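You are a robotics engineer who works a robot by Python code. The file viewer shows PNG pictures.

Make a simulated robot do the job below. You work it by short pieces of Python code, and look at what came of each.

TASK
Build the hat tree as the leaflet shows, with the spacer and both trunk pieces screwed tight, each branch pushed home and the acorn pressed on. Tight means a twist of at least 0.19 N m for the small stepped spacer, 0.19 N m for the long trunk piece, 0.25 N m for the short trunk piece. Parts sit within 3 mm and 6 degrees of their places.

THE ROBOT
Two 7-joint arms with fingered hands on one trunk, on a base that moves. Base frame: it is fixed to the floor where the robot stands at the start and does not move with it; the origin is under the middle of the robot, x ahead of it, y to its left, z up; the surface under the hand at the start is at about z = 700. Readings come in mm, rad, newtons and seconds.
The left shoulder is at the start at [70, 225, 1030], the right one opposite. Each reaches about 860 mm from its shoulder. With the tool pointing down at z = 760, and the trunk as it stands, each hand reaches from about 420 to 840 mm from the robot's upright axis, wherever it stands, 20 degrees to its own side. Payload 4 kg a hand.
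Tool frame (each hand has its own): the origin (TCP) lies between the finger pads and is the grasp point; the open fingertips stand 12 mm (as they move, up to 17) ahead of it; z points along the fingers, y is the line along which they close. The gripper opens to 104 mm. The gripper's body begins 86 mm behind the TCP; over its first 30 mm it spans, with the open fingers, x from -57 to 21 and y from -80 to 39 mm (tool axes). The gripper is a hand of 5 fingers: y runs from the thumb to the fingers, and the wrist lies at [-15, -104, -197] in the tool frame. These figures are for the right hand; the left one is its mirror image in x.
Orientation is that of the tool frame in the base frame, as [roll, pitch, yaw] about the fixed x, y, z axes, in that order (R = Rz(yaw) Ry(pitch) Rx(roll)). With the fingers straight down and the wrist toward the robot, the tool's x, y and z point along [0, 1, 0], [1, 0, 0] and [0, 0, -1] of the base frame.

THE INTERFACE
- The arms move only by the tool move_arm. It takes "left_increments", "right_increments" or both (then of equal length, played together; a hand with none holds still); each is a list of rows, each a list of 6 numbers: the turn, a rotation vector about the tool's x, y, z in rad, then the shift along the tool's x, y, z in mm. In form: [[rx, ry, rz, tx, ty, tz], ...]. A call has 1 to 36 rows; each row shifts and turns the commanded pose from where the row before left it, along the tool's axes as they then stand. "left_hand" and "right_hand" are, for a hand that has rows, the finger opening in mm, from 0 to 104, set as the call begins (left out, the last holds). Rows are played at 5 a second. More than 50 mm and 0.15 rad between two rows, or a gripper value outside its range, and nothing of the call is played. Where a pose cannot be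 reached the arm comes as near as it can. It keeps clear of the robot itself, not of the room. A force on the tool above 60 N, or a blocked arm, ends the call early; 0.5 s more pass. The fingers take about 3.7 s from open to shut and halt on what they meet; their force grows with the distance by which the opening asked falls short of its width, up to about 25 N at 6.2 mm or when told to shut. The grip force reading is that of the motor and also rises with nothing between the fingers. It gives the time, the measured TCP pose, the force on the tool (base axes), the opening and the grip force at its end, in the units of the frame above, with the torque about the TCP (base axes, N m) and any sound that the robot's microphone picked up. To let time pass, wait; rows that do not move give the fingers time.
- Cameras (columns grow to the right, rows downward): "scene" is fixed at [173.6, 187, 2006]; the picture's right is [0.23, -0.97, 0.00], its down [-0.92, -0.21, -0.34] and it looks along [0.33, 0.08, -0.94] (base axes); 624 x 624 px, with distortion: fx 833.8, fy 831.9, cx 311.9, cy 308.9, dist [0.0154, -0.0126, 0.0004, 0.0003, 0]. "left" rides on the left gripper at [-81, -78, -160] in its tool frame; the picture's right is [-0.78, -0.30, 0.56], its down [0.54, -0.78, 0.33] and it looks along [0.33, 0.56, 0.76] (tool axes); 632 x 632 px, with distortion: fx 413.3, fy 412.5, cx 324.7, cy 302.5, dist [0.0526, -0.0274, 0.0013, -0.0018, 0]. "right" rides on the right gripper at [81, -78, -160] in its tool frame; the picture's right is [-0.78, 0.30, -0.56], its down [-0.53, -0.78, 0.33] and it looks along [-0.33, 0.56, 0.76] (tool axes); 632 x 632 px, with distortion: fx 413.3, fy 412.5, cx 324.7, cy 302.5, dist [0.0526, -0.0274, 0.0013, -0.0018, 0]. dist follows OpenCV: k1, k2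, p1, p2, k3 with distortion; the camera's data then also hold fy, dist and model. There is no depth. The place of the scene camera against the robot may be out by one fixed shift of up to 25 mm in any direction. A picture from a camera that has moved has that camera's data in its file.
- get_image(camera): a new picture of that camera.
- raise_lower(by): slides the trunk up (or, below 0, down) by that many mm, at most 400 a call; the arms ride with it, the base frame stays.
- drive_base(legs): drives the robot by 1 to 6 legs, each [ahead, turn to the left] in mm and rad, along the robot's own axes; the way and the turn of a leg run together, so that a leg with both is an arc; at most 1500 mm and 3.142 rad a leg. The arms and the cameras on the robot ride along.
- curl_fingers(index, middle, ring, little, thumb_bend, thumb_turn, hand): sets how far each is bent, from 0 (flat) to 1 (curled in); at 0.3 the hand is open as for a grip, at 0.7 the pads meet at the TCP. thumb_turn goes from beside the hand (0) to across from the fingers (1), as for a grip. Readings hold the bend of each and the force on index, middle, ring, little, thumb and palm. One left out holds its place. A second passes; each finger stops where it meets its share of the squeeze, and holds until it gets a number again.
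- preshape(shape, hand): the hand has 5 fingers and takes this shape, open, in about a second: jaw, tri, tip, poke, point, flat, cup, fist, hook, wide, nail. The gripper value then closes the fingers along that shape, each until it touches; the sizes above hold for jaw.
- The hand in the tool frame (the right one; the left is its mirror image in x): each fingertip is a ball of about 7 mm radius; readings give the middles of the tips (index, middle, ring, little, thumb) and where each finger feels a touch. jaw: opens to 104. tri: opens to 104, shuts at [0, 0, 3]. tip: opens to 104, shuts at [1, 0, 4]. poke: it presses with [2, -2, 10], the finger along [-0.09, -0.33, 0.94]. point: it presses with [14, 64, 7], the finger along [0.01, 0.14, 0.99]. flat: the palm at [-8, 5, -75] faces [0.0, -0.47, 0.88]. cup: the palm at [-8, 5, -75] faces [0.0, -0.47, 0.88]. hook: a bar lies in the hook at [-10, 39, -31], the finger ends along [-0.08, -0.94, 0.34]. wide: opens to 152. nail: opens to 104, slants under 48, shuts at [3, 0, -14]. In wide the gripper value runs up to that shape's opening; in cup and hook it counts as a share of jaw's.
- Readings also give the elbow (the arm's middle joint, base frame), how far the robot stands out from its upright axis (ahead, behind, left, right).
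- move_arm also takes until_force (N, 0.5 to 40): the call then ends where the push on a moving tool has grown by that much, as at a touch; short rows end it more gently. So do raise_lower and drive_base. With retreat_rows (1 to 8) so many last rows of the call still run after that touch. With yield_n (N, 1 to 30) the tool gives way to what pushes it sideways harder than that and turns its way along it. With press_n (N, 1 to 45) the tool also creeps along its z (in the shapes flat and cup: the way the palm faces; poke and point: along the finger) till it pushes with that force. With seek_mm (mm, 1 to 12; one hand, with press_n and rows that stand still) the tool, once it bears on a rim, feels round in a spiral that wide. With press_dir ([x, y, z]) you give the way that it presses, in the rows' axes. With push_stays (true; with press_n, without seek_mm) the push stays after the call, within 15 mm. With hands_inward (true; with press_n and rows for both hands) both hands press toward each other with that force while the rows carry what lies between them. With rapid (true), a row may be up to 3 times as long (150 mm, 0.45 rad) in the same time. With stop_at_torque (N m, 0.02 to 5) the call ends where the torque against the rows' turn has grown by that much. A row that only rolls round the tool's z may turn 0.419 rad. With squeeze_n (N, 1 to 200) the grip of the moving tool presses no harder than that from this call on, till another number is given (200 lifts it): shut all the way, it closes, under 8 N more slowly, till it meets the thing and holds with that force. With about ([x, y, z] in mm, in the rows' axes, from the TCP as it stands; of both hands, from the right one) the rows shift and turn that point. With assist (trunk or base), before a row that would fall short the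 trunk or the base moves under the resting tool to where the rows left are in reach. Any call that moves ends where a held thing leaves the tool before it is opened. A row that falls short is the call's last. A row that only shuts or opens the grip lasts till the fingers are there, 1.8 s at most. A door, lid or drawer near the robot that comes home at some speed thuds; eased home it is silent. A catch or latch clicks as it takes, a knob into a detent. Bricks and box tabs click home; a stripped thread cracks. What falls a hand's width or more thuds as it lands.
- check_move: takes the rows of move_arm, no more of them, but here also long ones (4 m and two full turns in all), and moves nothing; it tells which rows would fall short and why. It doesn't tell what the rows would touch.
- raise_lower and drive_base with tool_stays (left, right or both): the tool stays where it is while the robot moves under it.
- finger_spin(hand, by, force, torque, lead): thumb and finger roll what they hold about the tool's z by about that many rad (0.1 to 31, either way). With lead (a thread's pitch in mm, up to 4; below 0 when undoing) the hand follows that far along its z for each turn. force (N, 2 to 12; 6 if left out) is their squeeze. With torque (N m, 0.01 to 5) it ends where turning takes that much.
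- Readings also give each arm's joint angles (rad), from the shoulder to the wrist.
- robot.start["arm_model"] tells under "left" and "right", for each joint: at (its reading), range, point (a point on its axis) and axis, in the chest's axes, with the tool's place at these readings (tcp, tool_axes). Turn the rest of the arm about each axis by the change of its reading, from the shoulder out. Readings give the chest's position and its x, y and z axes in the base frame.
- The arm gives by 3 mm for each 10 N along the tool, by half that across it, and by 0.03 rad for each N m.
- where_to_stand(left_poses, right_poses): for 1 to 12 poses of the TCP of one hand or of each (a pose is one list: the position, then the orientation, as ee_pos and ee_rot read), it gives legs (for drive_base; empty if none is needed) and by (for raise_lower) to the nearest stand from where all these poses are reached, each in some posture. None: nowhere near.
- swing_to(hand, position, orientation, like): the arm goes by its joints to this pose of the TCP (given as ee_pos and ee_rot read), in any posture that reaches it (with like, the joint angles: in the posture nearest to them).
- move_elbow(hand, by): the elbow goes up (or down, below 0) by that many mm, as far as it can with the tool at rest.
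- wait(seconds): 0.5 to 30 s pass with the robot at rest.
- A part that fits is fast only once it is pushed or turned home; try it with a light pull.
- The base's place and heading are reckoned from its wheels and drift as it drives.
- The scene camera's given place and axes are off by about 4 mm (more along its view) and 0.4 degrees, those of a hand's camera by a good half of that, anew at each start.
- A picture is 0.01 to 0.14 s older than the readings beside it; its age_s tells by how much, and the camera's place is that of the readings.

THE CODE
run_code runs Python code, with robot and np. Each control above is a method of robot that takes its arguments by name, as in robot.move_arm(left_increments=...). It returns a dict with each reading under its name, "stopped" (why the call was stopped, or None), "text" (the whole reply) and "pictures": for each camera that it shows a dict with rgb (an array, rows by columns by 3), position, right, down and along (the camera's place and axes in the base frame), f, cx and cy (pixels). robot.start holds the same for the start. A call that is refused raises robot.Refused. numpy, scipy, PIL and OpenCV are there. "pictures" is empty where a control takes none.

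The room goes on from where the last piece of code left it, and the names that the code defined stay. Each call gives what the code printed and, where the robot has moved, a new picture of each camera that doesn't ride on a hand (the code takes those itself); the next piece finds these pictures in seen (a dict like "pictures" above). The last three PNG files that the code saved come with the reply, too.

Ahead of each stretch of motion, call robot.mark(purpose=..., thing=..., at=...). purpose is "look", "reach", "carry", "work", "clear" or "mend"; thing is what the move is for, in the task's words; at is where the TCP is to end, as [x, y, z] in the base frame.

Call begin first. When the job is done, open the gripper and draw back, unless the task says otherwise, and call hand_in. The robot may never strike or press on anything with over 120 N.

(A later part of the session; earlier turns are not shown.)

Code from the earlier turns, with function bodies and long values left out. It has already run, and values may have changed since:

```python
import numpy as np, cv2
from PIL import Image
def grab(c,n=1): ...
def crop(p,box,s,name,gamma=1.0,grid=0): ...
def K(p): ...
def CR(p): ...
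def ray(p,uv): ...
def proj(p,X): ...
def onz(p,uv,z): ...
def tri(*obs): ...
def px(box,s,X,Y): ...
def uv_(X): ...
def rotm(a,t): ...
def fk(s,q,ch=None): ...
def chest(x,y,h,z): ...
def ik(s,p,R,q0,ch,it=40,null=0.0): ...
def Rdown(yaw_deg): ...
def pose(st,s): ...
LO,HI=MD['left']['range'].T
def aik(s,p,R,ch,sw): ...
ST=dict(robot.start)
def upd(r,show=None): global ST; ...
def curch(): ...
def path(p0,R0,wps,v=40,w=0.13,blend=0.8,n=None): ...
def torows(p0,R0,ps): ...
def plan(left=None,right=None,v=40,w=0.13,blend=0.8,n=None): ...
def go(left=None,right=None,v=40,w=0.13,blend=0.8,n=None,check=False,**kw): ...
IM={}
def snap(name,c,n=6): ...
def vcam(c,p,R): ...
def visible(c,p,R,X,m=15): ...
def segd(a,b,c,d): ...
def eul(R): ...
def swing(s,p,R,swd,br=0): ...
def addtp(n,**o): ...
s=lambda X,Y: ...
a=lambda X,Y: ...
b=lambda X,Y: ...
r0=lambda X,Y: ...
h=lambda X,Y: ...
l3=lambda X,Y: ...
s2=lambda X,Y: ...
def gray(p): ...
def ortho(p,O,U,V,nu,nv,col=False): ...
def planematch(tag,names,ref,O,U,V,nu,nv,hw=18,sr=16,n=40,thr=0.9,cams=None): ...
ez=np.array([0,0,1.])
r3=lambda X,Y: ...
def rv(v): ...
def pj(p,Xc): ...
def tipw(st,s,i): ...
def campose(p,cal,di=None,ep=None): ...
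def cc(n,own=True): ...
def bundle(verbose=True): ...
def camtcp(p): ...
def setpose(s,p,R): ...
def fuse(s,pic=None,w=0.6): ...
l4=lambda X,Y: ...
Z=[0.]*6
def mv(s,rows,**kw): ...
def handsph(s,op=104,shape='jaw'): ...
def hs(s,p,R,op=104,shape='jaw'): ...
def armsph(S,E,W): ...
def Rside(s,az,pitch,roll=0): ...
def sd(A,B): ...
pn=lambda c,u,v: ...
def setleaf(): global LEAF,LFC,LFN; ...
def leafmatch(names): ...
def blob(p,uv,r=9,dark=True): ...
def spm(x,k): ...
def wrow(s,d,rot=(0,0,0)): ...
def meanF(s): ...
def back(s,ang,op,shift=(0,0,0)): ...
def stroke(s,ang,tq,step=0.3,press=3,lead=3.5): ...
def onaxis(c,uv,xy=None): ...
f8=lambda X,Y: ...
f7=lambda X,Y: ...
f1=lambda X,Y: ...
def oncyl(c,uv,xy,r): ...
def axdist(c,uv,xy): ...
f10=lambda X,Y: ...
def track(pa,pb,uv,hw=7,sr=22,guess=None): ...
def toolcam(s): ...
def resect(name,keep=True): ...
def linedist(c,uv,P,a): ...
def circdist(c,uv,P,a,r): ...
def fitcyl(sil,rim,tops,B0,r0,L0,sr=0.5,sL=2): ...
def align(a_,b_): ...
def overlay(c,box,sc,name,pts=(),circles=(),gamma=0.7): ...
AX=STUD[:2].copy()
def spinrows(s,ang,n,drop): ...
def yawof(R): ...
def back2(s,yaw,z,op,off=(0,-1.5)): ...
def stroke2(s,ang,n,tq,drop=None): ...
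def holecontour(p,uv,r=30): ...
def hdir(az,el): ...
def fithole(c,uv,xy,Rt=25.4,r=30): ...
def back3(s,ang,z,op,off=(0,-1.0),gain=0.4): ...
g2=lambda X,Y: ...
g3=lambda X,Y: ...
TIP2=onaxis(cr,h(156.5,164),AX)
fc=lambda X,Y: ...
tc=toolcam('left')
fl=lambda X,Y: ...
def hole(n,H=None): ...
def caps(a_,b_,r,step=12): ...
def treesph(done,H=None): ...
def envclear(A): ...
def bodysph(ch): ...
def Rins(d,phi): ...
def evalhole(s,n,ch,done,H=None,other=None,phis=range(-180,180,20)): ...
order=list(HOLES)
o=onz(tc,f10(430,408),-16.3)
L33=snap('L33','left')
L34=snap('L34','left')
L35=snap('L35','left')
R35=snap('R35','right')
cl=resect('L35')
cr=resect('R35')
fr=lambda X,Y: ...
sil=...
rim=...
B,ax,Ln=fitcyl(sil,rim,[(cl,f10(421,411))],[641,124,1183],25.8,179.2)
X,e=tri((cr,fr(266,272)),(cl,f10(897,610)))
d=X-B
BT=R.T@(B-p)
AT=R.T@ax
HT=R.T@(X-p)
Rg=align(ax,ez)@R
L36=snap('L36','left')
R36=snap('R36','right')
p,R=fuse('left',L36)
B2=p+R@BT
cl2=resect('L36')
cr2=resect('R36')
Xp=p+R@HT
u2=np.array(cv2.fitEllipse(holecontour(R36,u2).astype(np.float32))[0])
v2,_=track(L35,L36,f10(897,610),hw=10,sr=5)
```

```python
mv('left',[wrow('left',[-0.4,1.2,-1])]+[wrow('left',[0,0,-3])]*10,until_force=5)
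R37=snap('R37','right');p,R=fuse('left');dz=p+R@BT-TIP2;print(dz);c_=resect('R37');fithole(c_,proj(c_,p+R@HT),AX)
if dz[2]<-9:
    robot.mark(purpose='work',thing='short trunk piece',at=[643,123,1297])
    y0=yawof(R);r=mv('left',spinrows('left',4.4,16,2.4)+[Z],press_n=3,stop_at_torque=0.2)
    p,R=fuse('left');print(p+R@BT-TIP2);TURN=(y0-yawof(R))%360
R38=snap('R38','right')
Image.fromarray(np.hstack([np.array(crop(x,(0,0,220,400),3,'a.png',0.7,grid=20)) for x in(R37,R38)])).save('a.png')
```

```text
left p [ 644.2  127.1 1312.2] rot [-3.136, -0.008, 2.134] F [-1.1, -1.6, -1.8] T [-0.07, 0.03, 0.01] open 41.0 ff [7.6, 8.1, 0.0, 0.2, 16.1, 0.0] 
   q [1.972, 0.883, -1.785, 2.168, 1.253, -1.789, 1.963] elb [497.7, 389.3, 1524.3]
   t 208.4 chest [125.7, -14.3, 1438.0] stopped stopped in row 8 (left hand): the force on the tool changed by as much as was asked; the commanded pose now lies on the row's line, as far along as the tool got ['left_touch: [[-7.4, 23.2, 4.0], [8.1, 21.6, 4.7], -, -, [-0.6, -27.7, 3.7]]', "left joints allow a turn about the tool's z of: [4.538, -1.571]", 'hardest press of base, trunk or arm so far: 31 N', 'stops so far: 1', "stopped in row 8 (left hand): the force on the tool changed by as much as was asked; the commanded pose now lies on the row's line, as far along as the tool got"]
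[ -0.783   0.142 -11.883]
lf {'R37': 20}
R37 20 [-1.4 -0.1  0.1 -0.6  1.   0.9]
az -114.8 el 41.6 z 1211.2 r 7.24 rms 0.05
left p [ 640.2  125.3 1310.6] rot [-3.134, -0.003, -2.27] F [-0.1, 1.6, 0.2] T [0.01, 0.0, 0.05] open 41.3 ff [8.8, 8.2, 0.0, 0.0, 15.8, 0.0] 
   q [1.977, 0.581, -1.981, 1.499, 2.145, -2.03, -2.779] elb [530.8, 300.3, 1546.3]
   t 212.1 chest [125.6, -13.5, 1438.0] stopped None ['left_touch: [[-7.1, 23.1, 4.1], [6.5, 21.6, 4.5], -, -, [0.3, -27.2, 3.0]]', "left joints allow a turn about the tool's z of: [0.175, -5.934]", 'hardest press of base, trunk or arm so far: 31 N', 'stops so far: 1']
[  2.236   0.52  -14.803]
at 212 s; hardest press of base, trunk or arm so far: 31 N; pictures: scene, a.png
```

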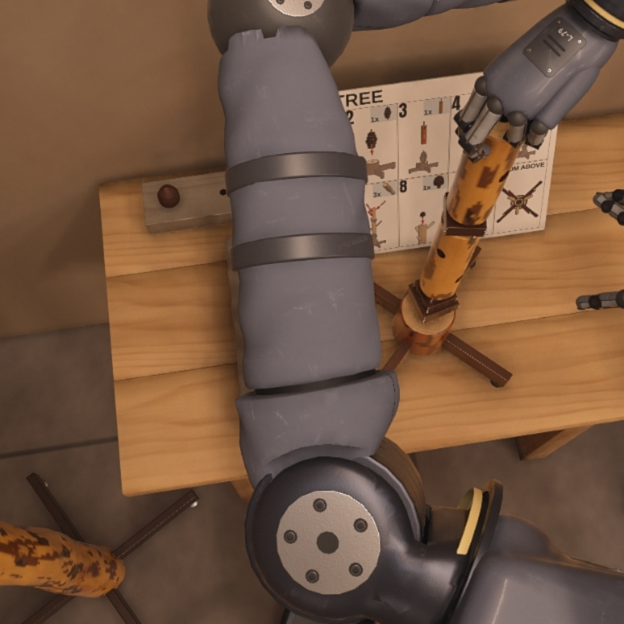

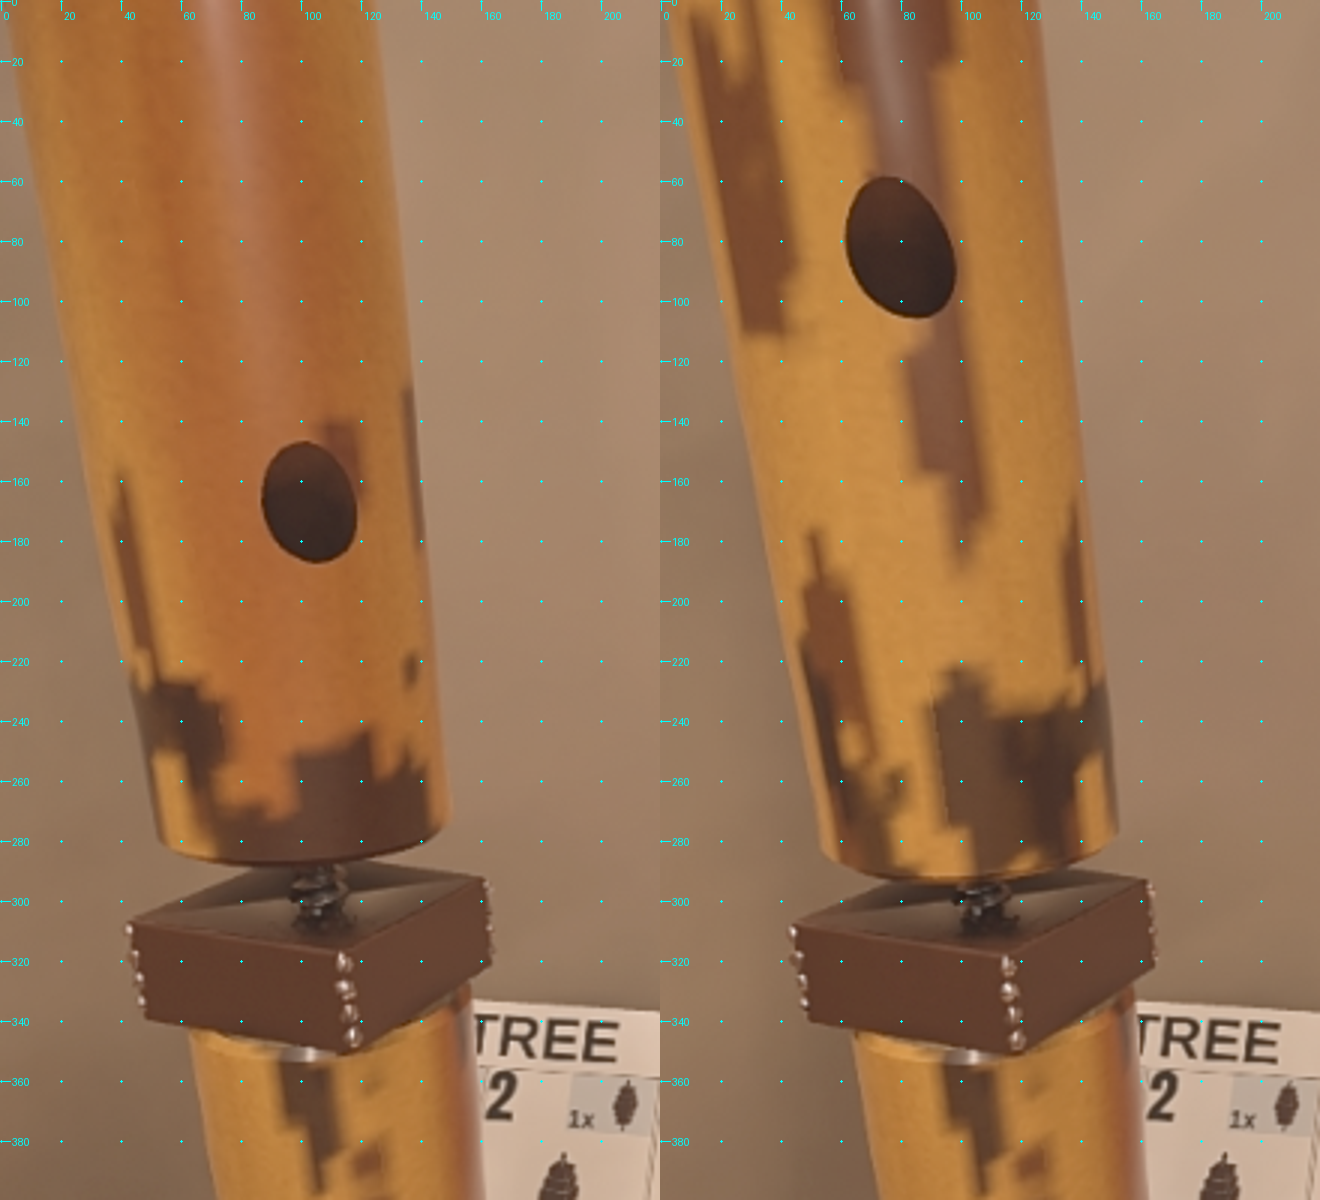

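```python
c_=resect('R38');fithole(c_,(80,82),AX)
top=1148.1+179.2-2.7
for i in range(4):
    back3('left',4.4,top-12,76);y0=yawof(pose(ST,'left')[1]);r=stroke2('left',4.4,16,0.18);TURN+=(y0-yawof(pose(ST,'left')[1]))%360;top-=2.7
    snap('R4%d'%i,'right');snap('L4%d'%i,'left')
    if r['stopped']: break
print(TURN,top)
Image.fromarray(np.hstack([np.array(crop(IM['R4%d'%k],(0,0,180,400),2.2,'a.png',0.7,grid=20)) for k in range(i+1)])).save('a.png')
```

```text
lf {'R38': 20}
R38 20 [-1.5 -0.1  0.2 -0.6  1.   0.9]
az -127.8 el 41.5 z 1248.4 r 7.25 rms 0.03
left p [ 643.   121.4 1312.1] rot [-3.135, -0.004, 2.129] F [-0.1, 0.5, 0.3] T [-0.03, -0.02, -0.03] open 77.3 ff [0.1, 0.0, 0.1, 0.1, 0.0, 0.1] 
   q [2.194, 0.819, -2.046, 2.171, 1.339, -1.627, 2.025] elb [482.6, 378.6, 1570.6]
   t 216.7 chest [126.2, -14.2, 1438.2] stopped None ["left joints allow a turn about the tool's z of: [4.538, -1.571]", 'hardest press of base, trunk or arm so far: 31 N', 'stops so far: 1']
left p [ 644.4  125.9 1308.5] rot [-3.136, -0.008, -2.274] F [1.3, -0.9, 3.9] T [-0.02, -0.04, 0.04] open 43.0 ff [8.8, 6.8, 0.1, 0.1, 15.9, 0.0] 
   q [1.974, 0.578, -1.986, 1.485, 2.135, -2.032, -2.801] elb [536.0, 303.6, 1545.1]
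   t 222.2 chest [125.8, -12.1, 1440.3] stopped None ['left_touch: [[-8.2, 22.4, 3.8], [7.1, 24.8, 2.6], -, -, [0.7, -25.9, 3.2]]', "left joints allow a turn about the tool's z of: [0.175, -5.934]", 'hardest press of base, trunk or arm so far: 31 N', 'stops so far: 1']
left p [ 643.2  125.9 1309.6] rot [3.142, 0.005, 2.127] F [-0.1, -0.7, -0.5] T [-0.01, -0.02, -0.03] open 77.6 ff [0.1, 0.0, 0.1, 0.0, 0.0, 0.0] 
   q [2.187, 0.833, -2.044, 2.18, 1.319, -1.627, 2.021] elb [481.6, 379.9, 1567.9]
   t 226.3 chest [127.3, -12.0, 1437.9] stopped None ["left joints allow a turn about the tool's z of: [4.538, -1.571]", 'hardest press of base, trunk or arm so far: 31 N', 'stops so far: 1']
left p [ 641.2  125.1 1305.6] rot [3.135, 0.006, -2.268] F [1.4, 5.0, 3.4] T [-0.01, -0.02, 0.05] open 40.9 ff [8.0, 9.0, 0.1, 0.1, 15.9, 0.1] 
   q [1.97, 0.567, -1.988, 1.494, 2.143, -2.032, -2.77] elb [535.3, 296.2, 1541.5]
   t 232.4 chest [128.1, -11.5, 1440.8] stopped None ['left_touch: [[-8.0, 22.1, 3.9], [8.8, 22.2, 3.6], -, -, [1.4, -28.2, 3.4]]', "left joints allow a turn about the tool's z of: [0.175, -5.934]", 'hardest press of base, trunk or arm so far: 31 N', 'stops so far: 1']
left p [ 641.8  120.6 1308.4] rot [3.135, 0.01, 2.128] F [0.5, -0.4, -1.4] T [0.04, 0.02, -0.01] open 78.1 ff [0.1, 0.0, 0.0, 0.1, 0.1, 0.0] 
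   q [2.192, 0.82, -2.058, 2.194, 1.312, -1.618, 2.056] elb [478.9, 378.9, 1568.6]
   t 236.8 chest [129.0, -15.7, 1439.5] stopped None ["left joints allow a turn about the tool's z of: [4.538, -1.222]", 'hardest press of base, trunk or arm so far: 31 N', 'stops so far: 1']
left p [ 645.8  124.4 1303.4] rot [3.131, 0.013, -2.28] F [-1.5, -0.7, 2.9] T [-0.01, 0.01, 0.04] open 43.6 ff [7.4, 8.3, 0.0, 0.0, 15.2, 0.0] 
   q [1.969, 0.555, -2.004, 1.471, 2.129, -2.032, -2.801] elb [538.7, 294.5, 1544.7]
   t 242.4 chest [126.0, -13.0, 1439.2] stopped None ['left_touch: [[-8.4, 25.5, 3.8], [8.4, 26.3, 3.6], -, -, [0.9, -23.5, 2.9]]', "left joints allow a turn about the tool's z of: [0.175, -5.934]", 'hardest press of base, trunk or arm so far: 31 N', 'stops so far: 1']
left p [ 643.4  126.3 1303.6] rot [3.13, 0.01, 2.128] F [-0.5, -0.4, -0.3] T [0.02, 0.01, 0.0] open 77.2 ff [0.1, 0.0, 0.1, 0.0, 0.0, 0.0] 
   q [2.154, 0.843, -2.026, 2.197, 1.283, -1.639, 2.04] elb [483.7, 382.0, 1557.6]
   t 246.6 chest [125.7, -11.7, 1437.9] stopped None ["left joints allow a turn about the tool's z of: [4.538, -1.222]", 'hardest press of base, trunk or arm so far: 31 N', 'stops so far: 1']
left p [ 640.6  122.9 1300. ] rot [3.125, 0.005, -2.27] F [-0.6, 3.6, 1.3] T [0.05, 0.07, 0.04] open 40.5 ff [8.8, 9.5, 0.0, 0.0, 14.9, 0.0] 
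   q [1.96, 0.557, -1.997, 1.487, 2.14, -2.026, -2.775] elb [538.0, 292.0, 1541.1]
   t 252.2 chest [125.5, -11.4, 1437.9] stopped None ['left_touch: [[-8.3, 23.5, 4.6], [7.1, 22.2, 3.6], -, -, [-0.2, -27.2, 2.8]]', "left joints allow a turn about the tool's z of: [0.175, -5.934]", 'hardest press of base, trunk or arm so far: 31 N', 'stops so far: 1']
1260.8981526862103 1313.7999999999997
at 252 s; hardest press of base, trunk or arm so far: 31 N; pictures: scene, a.png
```

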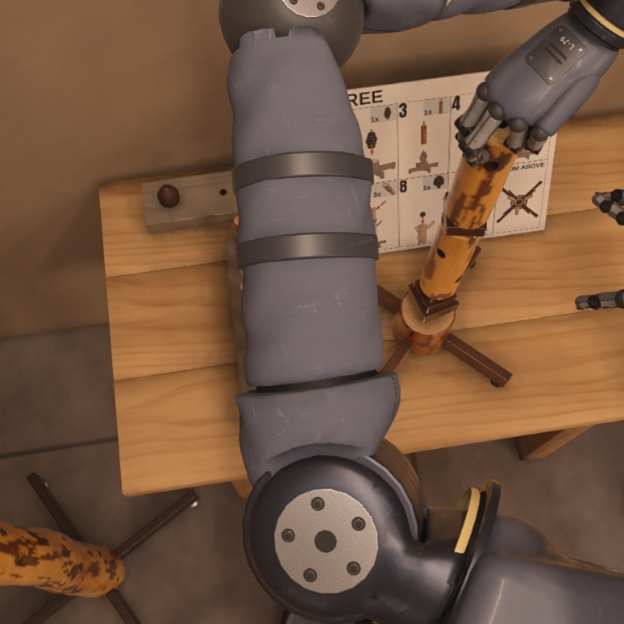

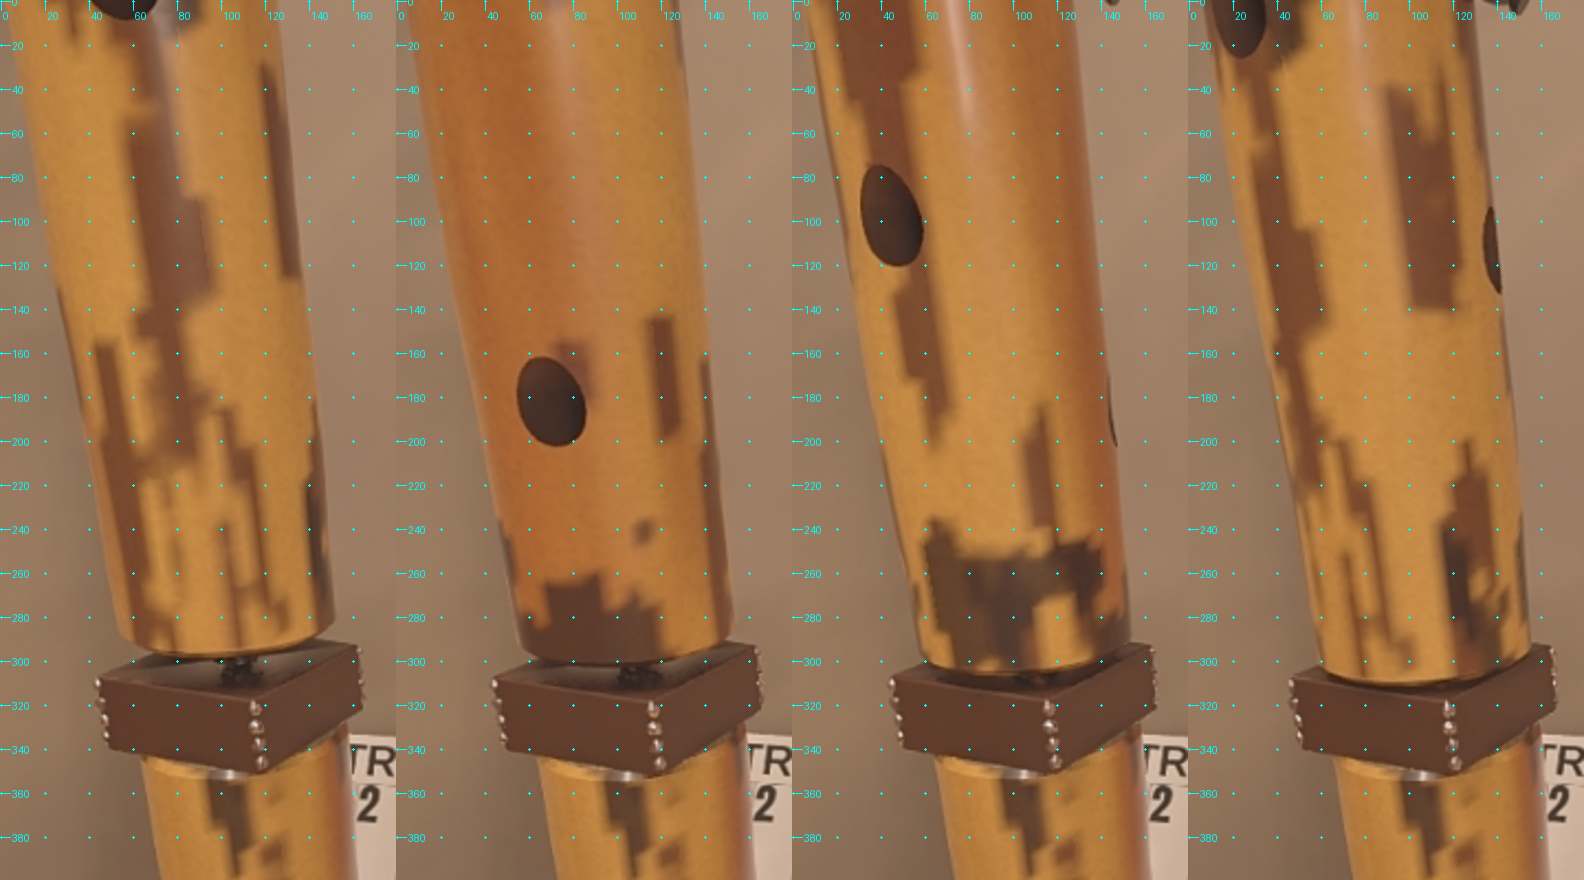

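```python
c_=resect('R41');fithole(c_,(69.5,182),AX);c_=resect('R42');fithole(c_,(45,97),AX)
back3('left',4.4,top-12,76);p,R=pose(ST,'left');y0=yawof(R);c0=np.r_[AX,p[2]]
angs=np.cumsum([0.27]*7+[0.095]*26)
rows=torows(p,R,[(c0+rotm(ez,-t)@(p-c0)-ez*0.25*t,rotm(ez,-t)@R) for t in angs])
r=mv('left',[Z]+rows,press_n=3,stop_at_torque=0.16,left_hand=0,squeeze_n=22);p,R=fuse('left');print((y0-yawof(R))%360)
R44=snap('R44','right');crop(R44,(0,0,330,632),2,'a.png',0.7,grid=20)
```

```text
lf {'R41': 20}
R41 20 [-0.3 -0.6  1.  -0.9 -1.3  0.1]
az -153.1 el 41.6 z 1203.1 r 7.24 rms 0.05
lf {'R42': 20}
R42 20 [-0.9 -0.7  1.6 -0.6 -0.2 -0.3]
az -167.0 el 41.9 z 1240.3 r 7.19 rms 0.03
left p [ 642.8  124.7 1302.1] rot [3.131, 0.003, 2.13] F [-0.9, -0.6, -0.3] T [-0.01, 0.0, -0.04] open 78.2 ff [0.0, 0.0, 0.1, 0.0, 0.1, 0.1] 
   q [2.157, 0.831, -2.039, 2.192, 1.288, -1.635, 2.047] elb [486.2, 380.1, 1563.3]
   t 257.2 chest [128.2, -13.6, 1438.6] stopped None ["left joints allow a turn about the tool's z of: [4.712, -1.222]", 'hardest press of base, trunk or arm so far: 31 N', 'stops so far: 1']
left p [ 641.3  122.8 1297.4] rot [3.128, -0.005, -1.346] F [0.1, 0.3, 1.8] T [0.03, -0.03, 0.21] open 39.6 ff [10.3, 12.3, 0.1, 0.1, 22.3, 0.0] 
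   q [1.709, 0.763, -1.621, 1.407, 2.272, -1.915, -1.943] elb [528.0, 352.1, 1471.9]
   t 265.1 chest [127.1, -11.9, 1438.6] stopped stopped in row 26 (left hand): the torque grew by the amount asked; the commanded pose is now the measured one ['left_touch: [[-7.9, 22.9, 4.1], [8.7, 22.8, 3.8], -, -, [-1.0, -28.0, 3.5]]', "left joints allow a turn about the tool's z of: [1.222, -4.712]", 'hardest press of base, trunk or arm so far: 31 N', 'stops so far: 1', 'stopped in row 26 (left hand): the torque grew by the amount asked; the commanded pose is now the measured one']
199.2131106464761
at 265 s; hardest press of base, trunk or arm so far: 31 N; pictures: scene, a.png
```

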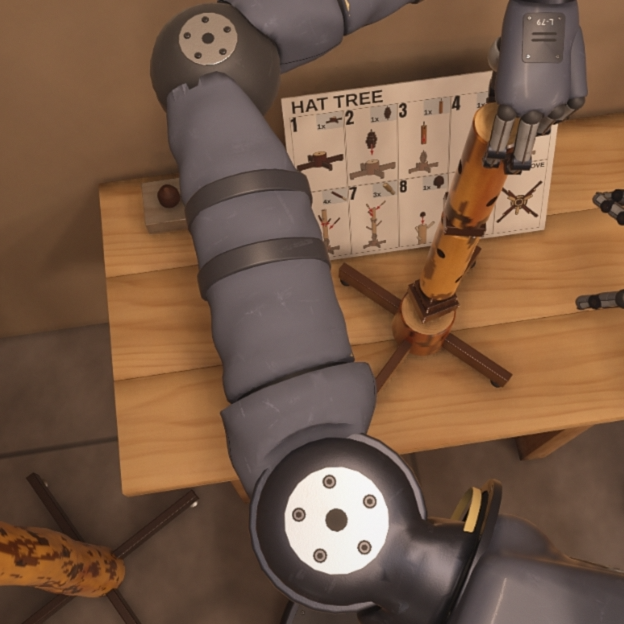

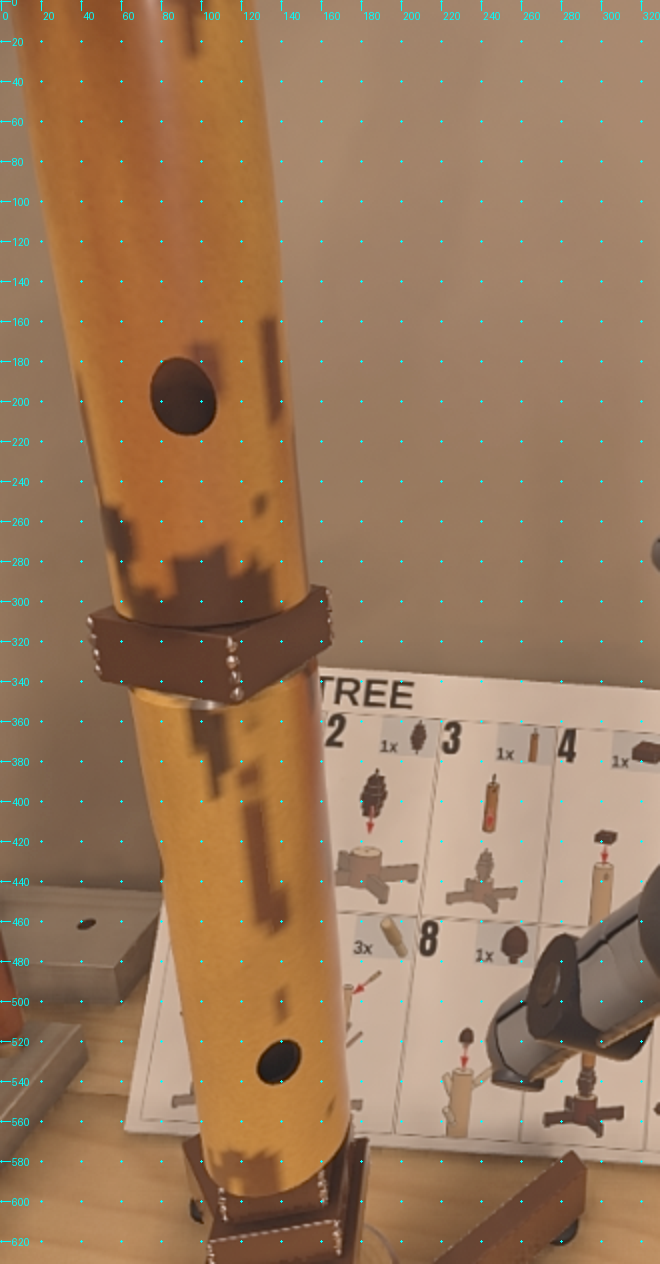

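```python
c_=resect('R44');fithole(c_,(91,197),AX);fithole(c_,(139,530),AX,r=18)
r=mv('left',spinrows('left',0.5,25,0.2),stop_at_torque=0.14)
R45=snap('R45','right');c_=resect('R45');x1=fithole(c_,(85,197),AX);x2=fithole(c_,(137,530),AX,r=18);crop(R45,(0,0,330,632),2,'a.png',0.7,grid=20)
L45=snap('L45','left');crop(L45,(0,0,632,632),2,'b.png',0.7,grid=50)
upd(robot.wait(seconds=0.5),'left')
```

```text
lf {'R44': 20}
R44 20 [-1.  -1.3  0.6 -1.6  0.  -0.1]
az -132.5 el 41.9 z 1196.4 r 7.19 rms 0.05
az -123.5 el 41.8 z 969.3 r 7.11 rms 0.03
left p [ 641.6  122.5 1297.3] rot [3.129, -0.004, -1.445] F [-0.7, 0.1, 0.4] T [-0.01, -0.01, 0.31] open 39.5 ff [10.5, 13.8, 0.1, 0.0, 22.7, 0.1] 
   q [1.723, 0.737, -1.646, 1.396, 2.262, -1.953, -2.026] elb [533.6, 345.0, 1476.2]
   t 268.2 chest [127.1, -11.3, 1439.1] stopped stopped in row 7 (left hand): the torque grew by the amount asked; the commanded pose is now the measured one ['left_touch: [[-8.8, 23.6, 4.5], [6.8, 23.1, 4.3], -, -, [0.6, -26.1, 3.1]]', "left joints allow a turn about the tool's z of: [1.047, -5.061]", 'hardest press of base, trunk or arm so far: 31 N', 'stops so far: 1', 'stopped in row 7 (left hand): the torque grew by the amount asked; the commanded pose is now the measured one']
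lf {'R45': 20}
R45 20 [-0.8 -0.1  0.1 -0.8  0.6  1.4]
az -137.3 el 42.0 z 1196.4 r 7.19 rms 0.04
az -126.9 el 41.9 z 968.8 r 7.12 rms 0.04
left p [ 641.6  122.5 1297.3] rot [3.129, -0.004, -1.445] F [-0.3, 0.9, -0.9] T [-0.03, 0.0, 0.32] open 39.5 ff [10.6, 13.8, 0.0, 0.1, 22.7, 0.1] 
   q [1.723, 0.737, -1.646, 1.396, 2.262, -1.953, -2.026] elb [533.6, 345.0, 1476.2]
   t 268.7 chest [127.2, -11.3, 1439.1] stopped None ['left_mean force: [-0.23, 0.57, 0.18]', 'left_touch: [[-7.8, 23.1, 3.9], [6.9, 23.0, 4.5], -, -, [1.7, -26.7, 3.3]]', 'right_mean force: [0.39, 0.58, 0.17]', 'hardest press of base, trunk or arm so far: 31 N', 'stops so far: 1']
at 269 s; hardest press of base, trunk or arm so far: 31 N; pictures: scene, a.png, b.png
```

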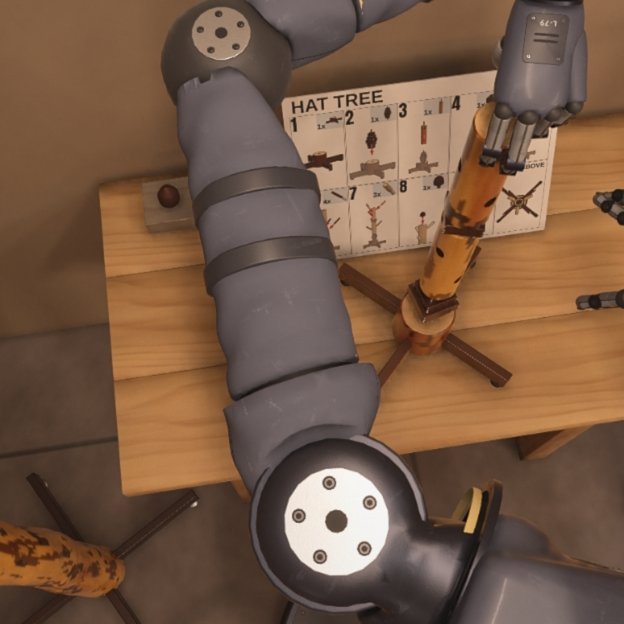

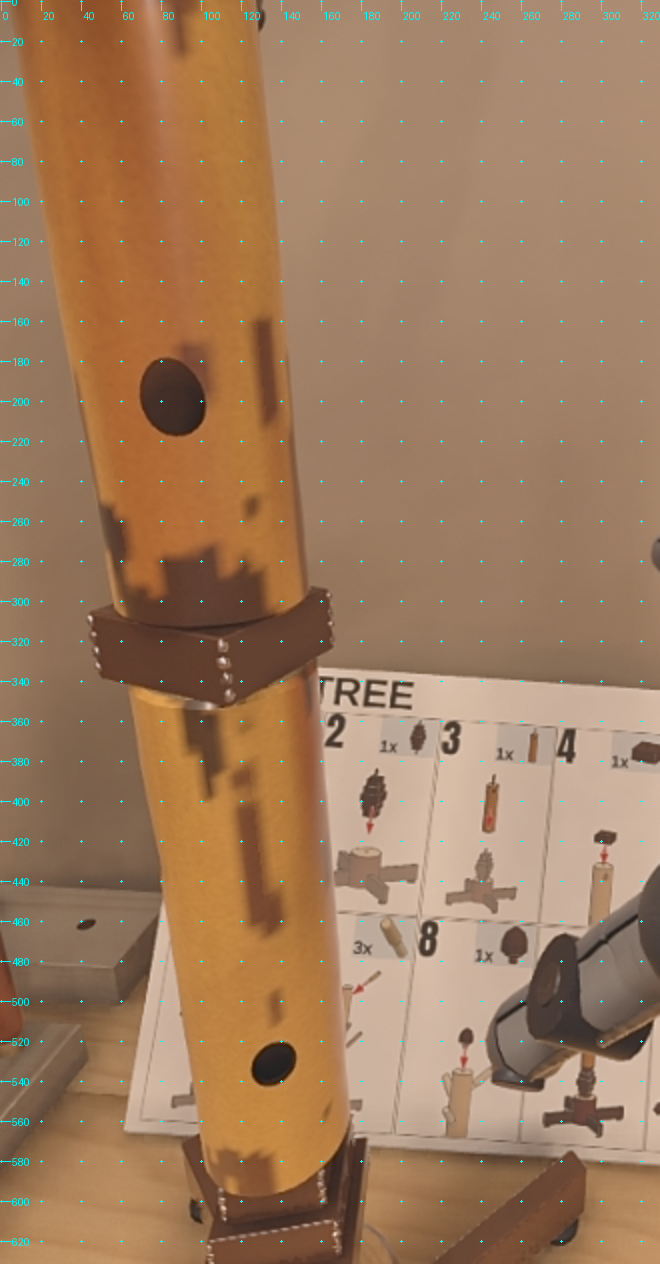

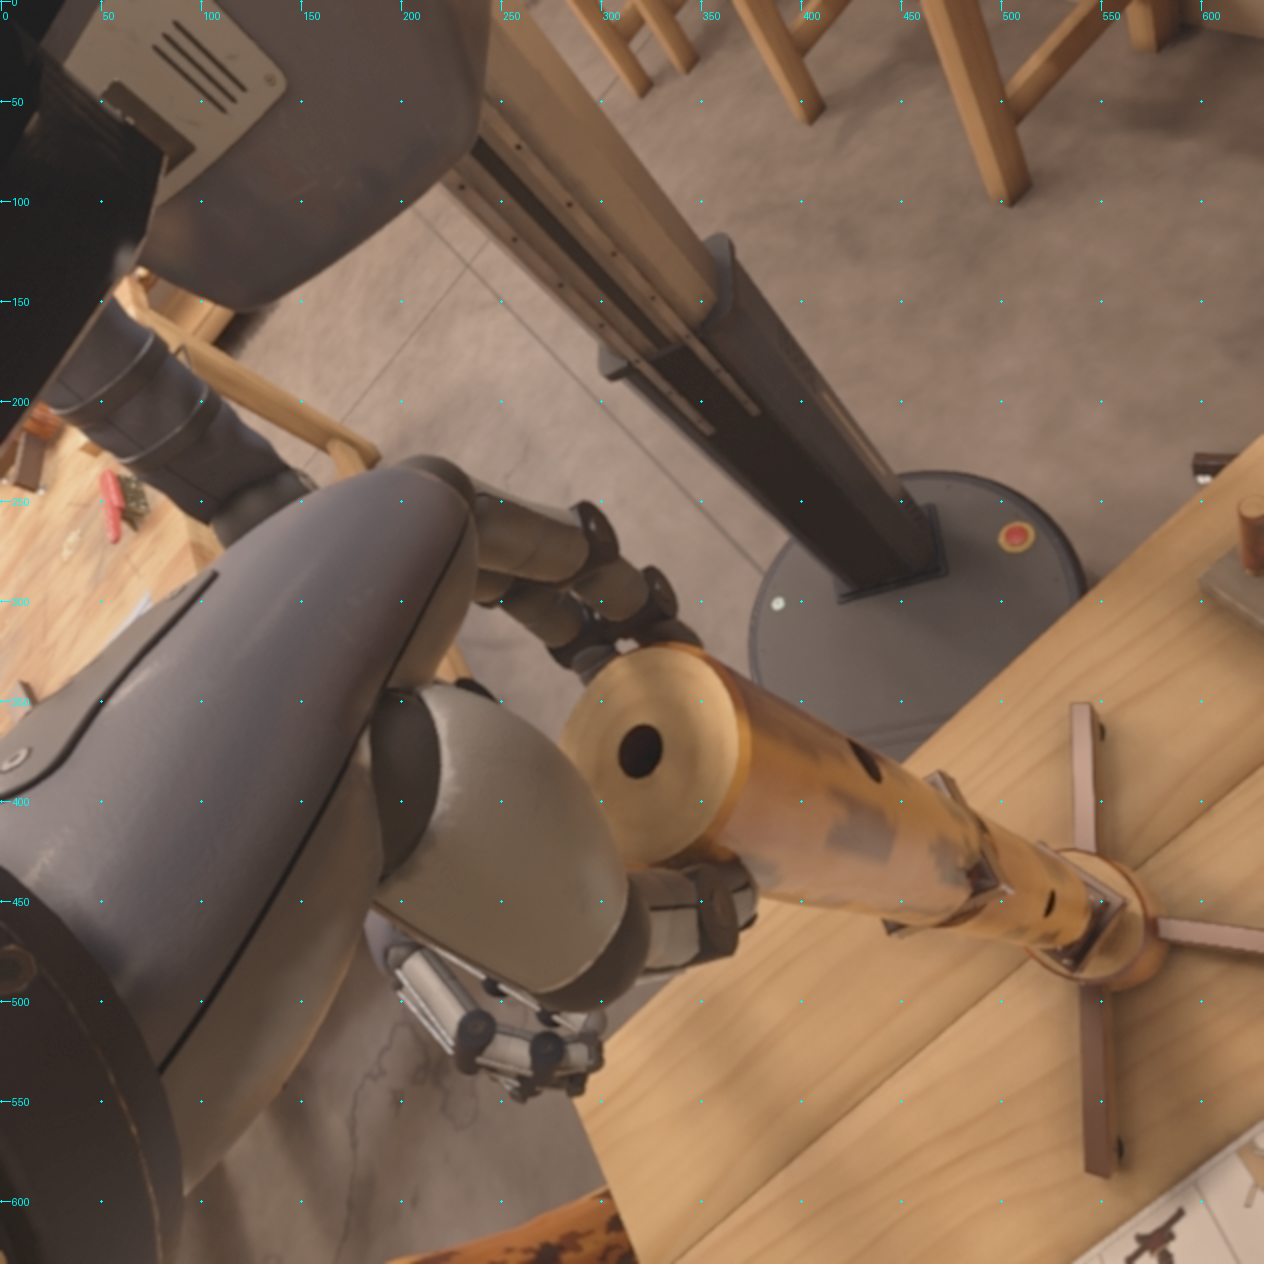

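```python
fuse('left');r=mv('left',spinrows('left',0.05,3,0.0)+[Z,Z],stop_at_torque=0.1)
R46=snap('R46','right');c_=resect('R46');x1=fithole(c_,(83,197),AX);x2=fithole(c_,(136,530),AX,r=18)
a1,a2=np.degrees(x2[0]),np.degrees(x1[0]);EL=np.radians(42)
HOLES={'LH1':[a1,969.5],'LH2':[a1+180,1009.5],'LH3':[a1+270,1049.5],'LH4':[a1+90,1089.5],'SH1':[a2,1196.4],'SH3':[a2+240,1236.4],'SH2':[a2+120,1276.4]};print(HOLES)
for cz in (1440,1330,1230):
    ch=(np.r_[curch()[0][:2],cz],curch()[1]);print(cz)
    for i,n in enumerate(order): print('  ',n,evalhole('left',n,ch,order[:i])[:7])
```

```text
left p [ 641.3  122.3 1297.6] rot [3.128, -0.005, -1.494] F [0.8, 1.7, 0.1] T [-0.02, -0.01, 0.36] open 39.4 ff [10.6, 13.2, 0.1, 0.0, 22.7, 0.1] 
   q [1.77, 0.721, -1.719, 1.396, 2.285, -1.946, -2.086] elb [532.6, 338.5, 1488.3]
   t 270.2 chest [128.6, -11.9, 1438.8] stopped None ['left_mean force: [0.54, 1.17, -0.31]', 'left_touch: [[-8.1, 23.0, 3.8], [6.3, 23.5, 4.4], -, -, [0.7, -26.8, 2.3]]', 'right_mean force: [-0.05, 0.05, -0.21]', "left joints allow a turn about the tool's z of: [1.047, -4.887]", 'hardest press of base, trunk or arm so far: 31 N', 'stops so far: 1']
lf {'R46': 20}
R46 20 [-0.3 -0.7  0.6 -0.5 -0.5 -0.5]
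az -141.5 el 41.8 z 1196.1 r 7.20 rms 0.06
az -130.4 el 42.1 z 968.9 r 7.10 rms 0.04
{'LH1': [np.float64(-130.38832075995913), 969.5], 'LH2': [np.float64(49.61167924004087), 1009.5], 'LH3': [np.float64(139.61167924004087), 1049.5], 'LH4': [np.float64(-40.38832075995913), 1089.5], 'SH1': [np.float64(-141.536313551756), 1196.4], 'SH3': [np.float64(98.463686448244), 1236.4], 'SH2': [np.float64(-21.536313551755995), 1276.4]}
1440
   LH1 [(69, -40, 90, 0, 47), (69, -80, 30, 0, 33), (68, -100, 40, 0, 27), (66, -60, 30, 0, 40), (64, -20, 80, 0, 52), (47, -120, 30, 0, 22), (44, -140, 30, 0, 21)]
   LH2 [(79, 80, 30, 0, 59), (74, 100, 40, 0, 55), (73, 60, 20, 0, 61), (69, 40, 30, 0, 62), (65, 20, 50, 0, 60), (64, 0, 60, 0, 57), (61, -20, 80, 0, 52)]
   LH3 [(78, -80, 40, 0, 33), (73, -100, 30, 0, 27), (68, -120, 20, 0, 22), (65, -60, 40, 0, 40), (64, -140, 10, 0, 21), (63, -160, 20, 0, 25), (61, -180, 30, 0, 30)]
   LH4 [(59, -20, 130, 0, 52), (59, -40, 130, 0, 47), (56, 0, 130, 0, 57), (54, 20, 130, 0, 60), (49, -60, 130, 0, 40), (24, -80, 140, 0, 33)]
   SH1 [(46, 60, 140, 0, 64), (41, 40, 120, 0, 64), (39, 80, 150, 0, 61), (37, 20, 110, 0, 63), (37, -20, 90, 0, 54), (36, 0, 100, 0, 59), (30, -160, 20, 0, 23)]
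   SH3 [(47, 100, 0, 0, 57), (46, -60, 90, 1, 40), (46, -100, 80, 1, 25), (42, 120, 0, 0, 52), (41, 40, 40, 0, 64), (41, -40, 80, 1, 48), (40, -120, 60, 0, 20)]
   SH2 [(45, 20, 120, 0, 63), (45, 0, 120, 0, 59), (45, -20, 130, 0, 54), (30, -40, 140, 0, 48), (28, 40, 130, 0, 64)]
1330
   LH1 [(47, -20, 90, 0, 52), (45, -40, 90, 0, 47), (37, 0, 140, 0, 57), (37, -120, 30, 0, 22), (36, -100, 20, 0, 27), (33, 80, 140, 0, 59), (32, 40, 140, 0, 62)]
   LH2 [(79, 80, 40, 0, 59), (74, 100, 40, 0, 55), (73, 60, 40, 0, 61), (69, 40, 50, 0, 62), (65, 20, 60, 0, 60), (64, 0, 80, 0, 57), (61, -20, 100, 0, 52)]
   LH3 [(59, -100, 20, 0, 27), (58, -80, 40, 0, 33), (55, -120, 10, 0, 22), (50, -60, 40, 0, 40), (45, -140, 0, 0, 21), (38, -40, 50, 0, 47), (31, -160, 0, 0, 25)]
   LH4 [(43, -40, 140, 0, 47), (36, 0, 130, 0, 57), (36, -20, 130, 0, 52), (35, -60, 140, 0, 40), (30, 20, 130, 0, 60), (10, -80, 150, 0, 33)]
   SH1 [(41, 40, 140, 0, 64), (40, 60, 150, 0, 64), (38, -40, 100, 0, 48), (37, 20, 120, 0, 63), (37, -20, 100, 0, 54), (36, 0, 110, 0, 59), (31, 80, 160, 0, 61)]
   SH3 [(47, 100, 0, 0, 57), (46, 60, 40, 0, 64), (46, -60, 110, 1, 40), (44, 80, 20, 0, 61), (42, 120, 0, 0, 52), (41, 40, 50, 0, 64), (41, -40, 110, 1, 48)]
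   SH2 [(11, 0, 140, 0, 59), (10, -20, 140, 0, 54)]
1230
   LH1 [(52, -20, 130, 0, 52), (44, 60, 150, 0, 61), (44, 0, 140, 0, 57), (41, 40, 150, 0, 62), (41, -40, 100, 0, 47), (36, 20, 150, 0, 60), (35, 80, 150, 0, 59)]
   LH2 [(79, 80, 40, 0, 59), (74, 100, 50, 0, 55), (73, 60, 50, 0, 61), (69, 40, 60, 0, 62), (65, 20, 70, 0, 60), (64, 0, 90, 0, 57), (54, 120, 50, 0, 50)]
   LH3 [(63, -80, 30, 0, 33), (61, -60, 50, 0, 40), (59, -100, 20, 0, 27), (53, -40, 50, 0, 47), (48, -120, 10, 0, 22), (39, -20, 60, 0, 52), (33, -140, 0, 0, 21)]
   LH4 [(20, -20, 140, 0, 52), (20, -40, 150, 0, 47), (17, -60, 150, 0, 40), (14, 0, 140, 0, 57)]
   SH1 [(46, -60, 110, 0, 40), (41, -40, 110, 0, 48), (40, 40, 160, 0, 64), (37, 20, 140, 0, 63), (37, -20, 120, 0, 54), (36, 0, 130, 0, 59), (23, -80, 120, 0, 33)]
   SH3 [(52, 80, 20, 0, 61), (47, 100, 10, 0, 57), (46, 60, 40, 0, 64), (42, 120, 0, 0, 52), (41, 40, 50, 0, 64), (37, 140, 0, 0, 45), (37, 20, 90, 0, 63)]
   SH2 []
at 270 s; hardest press of base, trunk or arm so far: 31 N; pictures: scene
```

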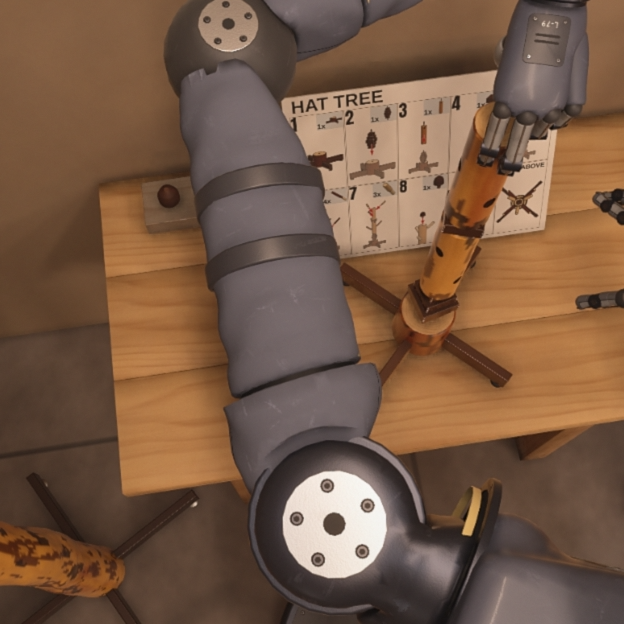

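```python
MID=(LO+HI)/2;HALF=(HI-LO)/2
def simik(s,q0,ch,ps,k=0.0,pw=1,Wt=np.ones(7),sub=2):
    q=np.array(q0,float);out=[];p0,R0=fk(s,q,ch)[:2]
    for p1,R1 in ps:
        dr=cv2.Rodrigues(R1@R0.T)[0].ravel()
        for j in range(1,sub+1):
            p=p0+(p1-p0)*j/sub;R=rv(dr*j/sub)@R0
            for it in range(5):
                pp,RR,pts,axs=fk(s,q,ch);e=np.r_[(p-pp)/300,cv2.Rodrigues(R@RR.T)[0].ravel()]
                if it and np.linalg.norm(e)<2e-3: break
                J=np.vstack([np.cross(axs,pp-pts).T/300,axs.T]);w=Wt.copy()
                for _ in range(2):
                    Jp=(w[:,None]*J.T)@np.linalg.inv((J*w)@J.T+1e-3*np.eye(6));dq=Jp@e
                    if it==0:
                        u=(q-MID)/HALF;g=-k*w*np.sign(u)*np.abs(u)**pw;dq+=g-Jp@(J@g)
                    bad=(q+dq>HI)|(q+dq<LO)
                    if not bad.any(): break
                    w[bad]=1e-4
                q=np.clip(q+dq,LO,HI)
        p0,R0=p1,R1;out.append(q.copy())
    return np.array(out)
def mkpath(q0,ch,wps,**kw):
    p,R=fk('left',q0,ch)[:2];return path(p,R,[(a_,R if y is None else Rdown(y)) for a_,y in wps],**kw)
cH=lambda z:chest(127,-13,-0.204,z)
DATA=[([1.269,1.068,-0.614,1.573,0.934,-1.751,0.602],1030,[([765,470,985],20),([785,487,900],22)],[396.6,484.1,983.2]),
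([0.962,1.309,-0.611,1.342,1.014,-1.323,0.515],1239,[([700,330,1095],25),([642,140,1085],30),([642,124,980],32)],[505,386.1,1191.7]),
([1.312,1.19,-1.723,1.95,1.381,-0.607,-0.084],1238,[([643,124,995],None),([548,274,1000],-45),([548,274,893],-45)],[270.7,526.1,1244.4]),
([1.564,1.229,-1.854,1.983,1.656,-0.672,-0.337],1386,[([640,125,1205],None),([648,260,1190],-40),([653,588,890],20)],[362.6,493.2,1324.3]),
([0.949,1.354,-1.981,1.077,0.065,-0.033,2.051],1439,[([648,330,1200],14),([646,122,1215],10),([646,122,1194],10)],[483.2,420.7,1441]),
([1.475,0.983,-1.887,2.197,0.616,-1.405,1.801],1439,[([646,126,1215],None),([624,307,1210],-12),([624,307,864],-12)],[410.2,456.1,1328.2]),
([1.342,1.496,-2.072,1.988,0.415,-0.508,1.232],1439,[([632,265,1352],5),([643,125,1345],32)],[492.3,386.9,1527.4])]
for k,pw in ((0,1),(0.02,1),(0.05,1),(0.05,3),(0.15,3),(0.2,7)):
    print(k,pw,[(fk('left',simik('left',q0,cH(z),mkpath(q0,cH(z),w_),k,pw)[-1],cH(z))[2][3]-e)[2].round() for q0,z,w_,e in DATA])
```

```text
0 1 [np.float64(8.0), np.float64(-30.0), np.float64(-3.0), np.float64(4.0), np.float64(49.0), np.float64(1.0), np.float64(-22.0)]
0.02 1 [np.float64(3.0), np.float64(-34.0), np.float64(6.0), np.float64(2.0), np.float64(-3.0), np.float64(-12.0), np.float64(-39.0)]
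0.05 1 [np.float64(-2.0), np.float64(-47.0), np.float64(17.0), np.float64(-4.0), np.float64(-50.0), np.float64(-27.0), np.float64(-38.0)]
0.05 3 [np.float64(13.0), np.float64(-26.0), np.float64(5.0), np.float64(2.0), np.float64(-0.0), np.float64(-11.0), np.float64(-42.0)]
0.15 3 [np.float64(21.0), np.float64(-22.0), np.float64(14.0), np.float64(-4.0), np.float64(-56.0), np.float64(-26.0), np.float64(-44.0)]
0.2 7 [np.float64(19.0), np.float64(-2.0), np.float64(2.0), np.float64(2.0), np.float64(-15.0), np.float64(-11.0), np.float64(-23.0)]
at 270 s; hardest press of base, trunk or arm so far: 31 N; pictures: none, as the robot has not moved
```

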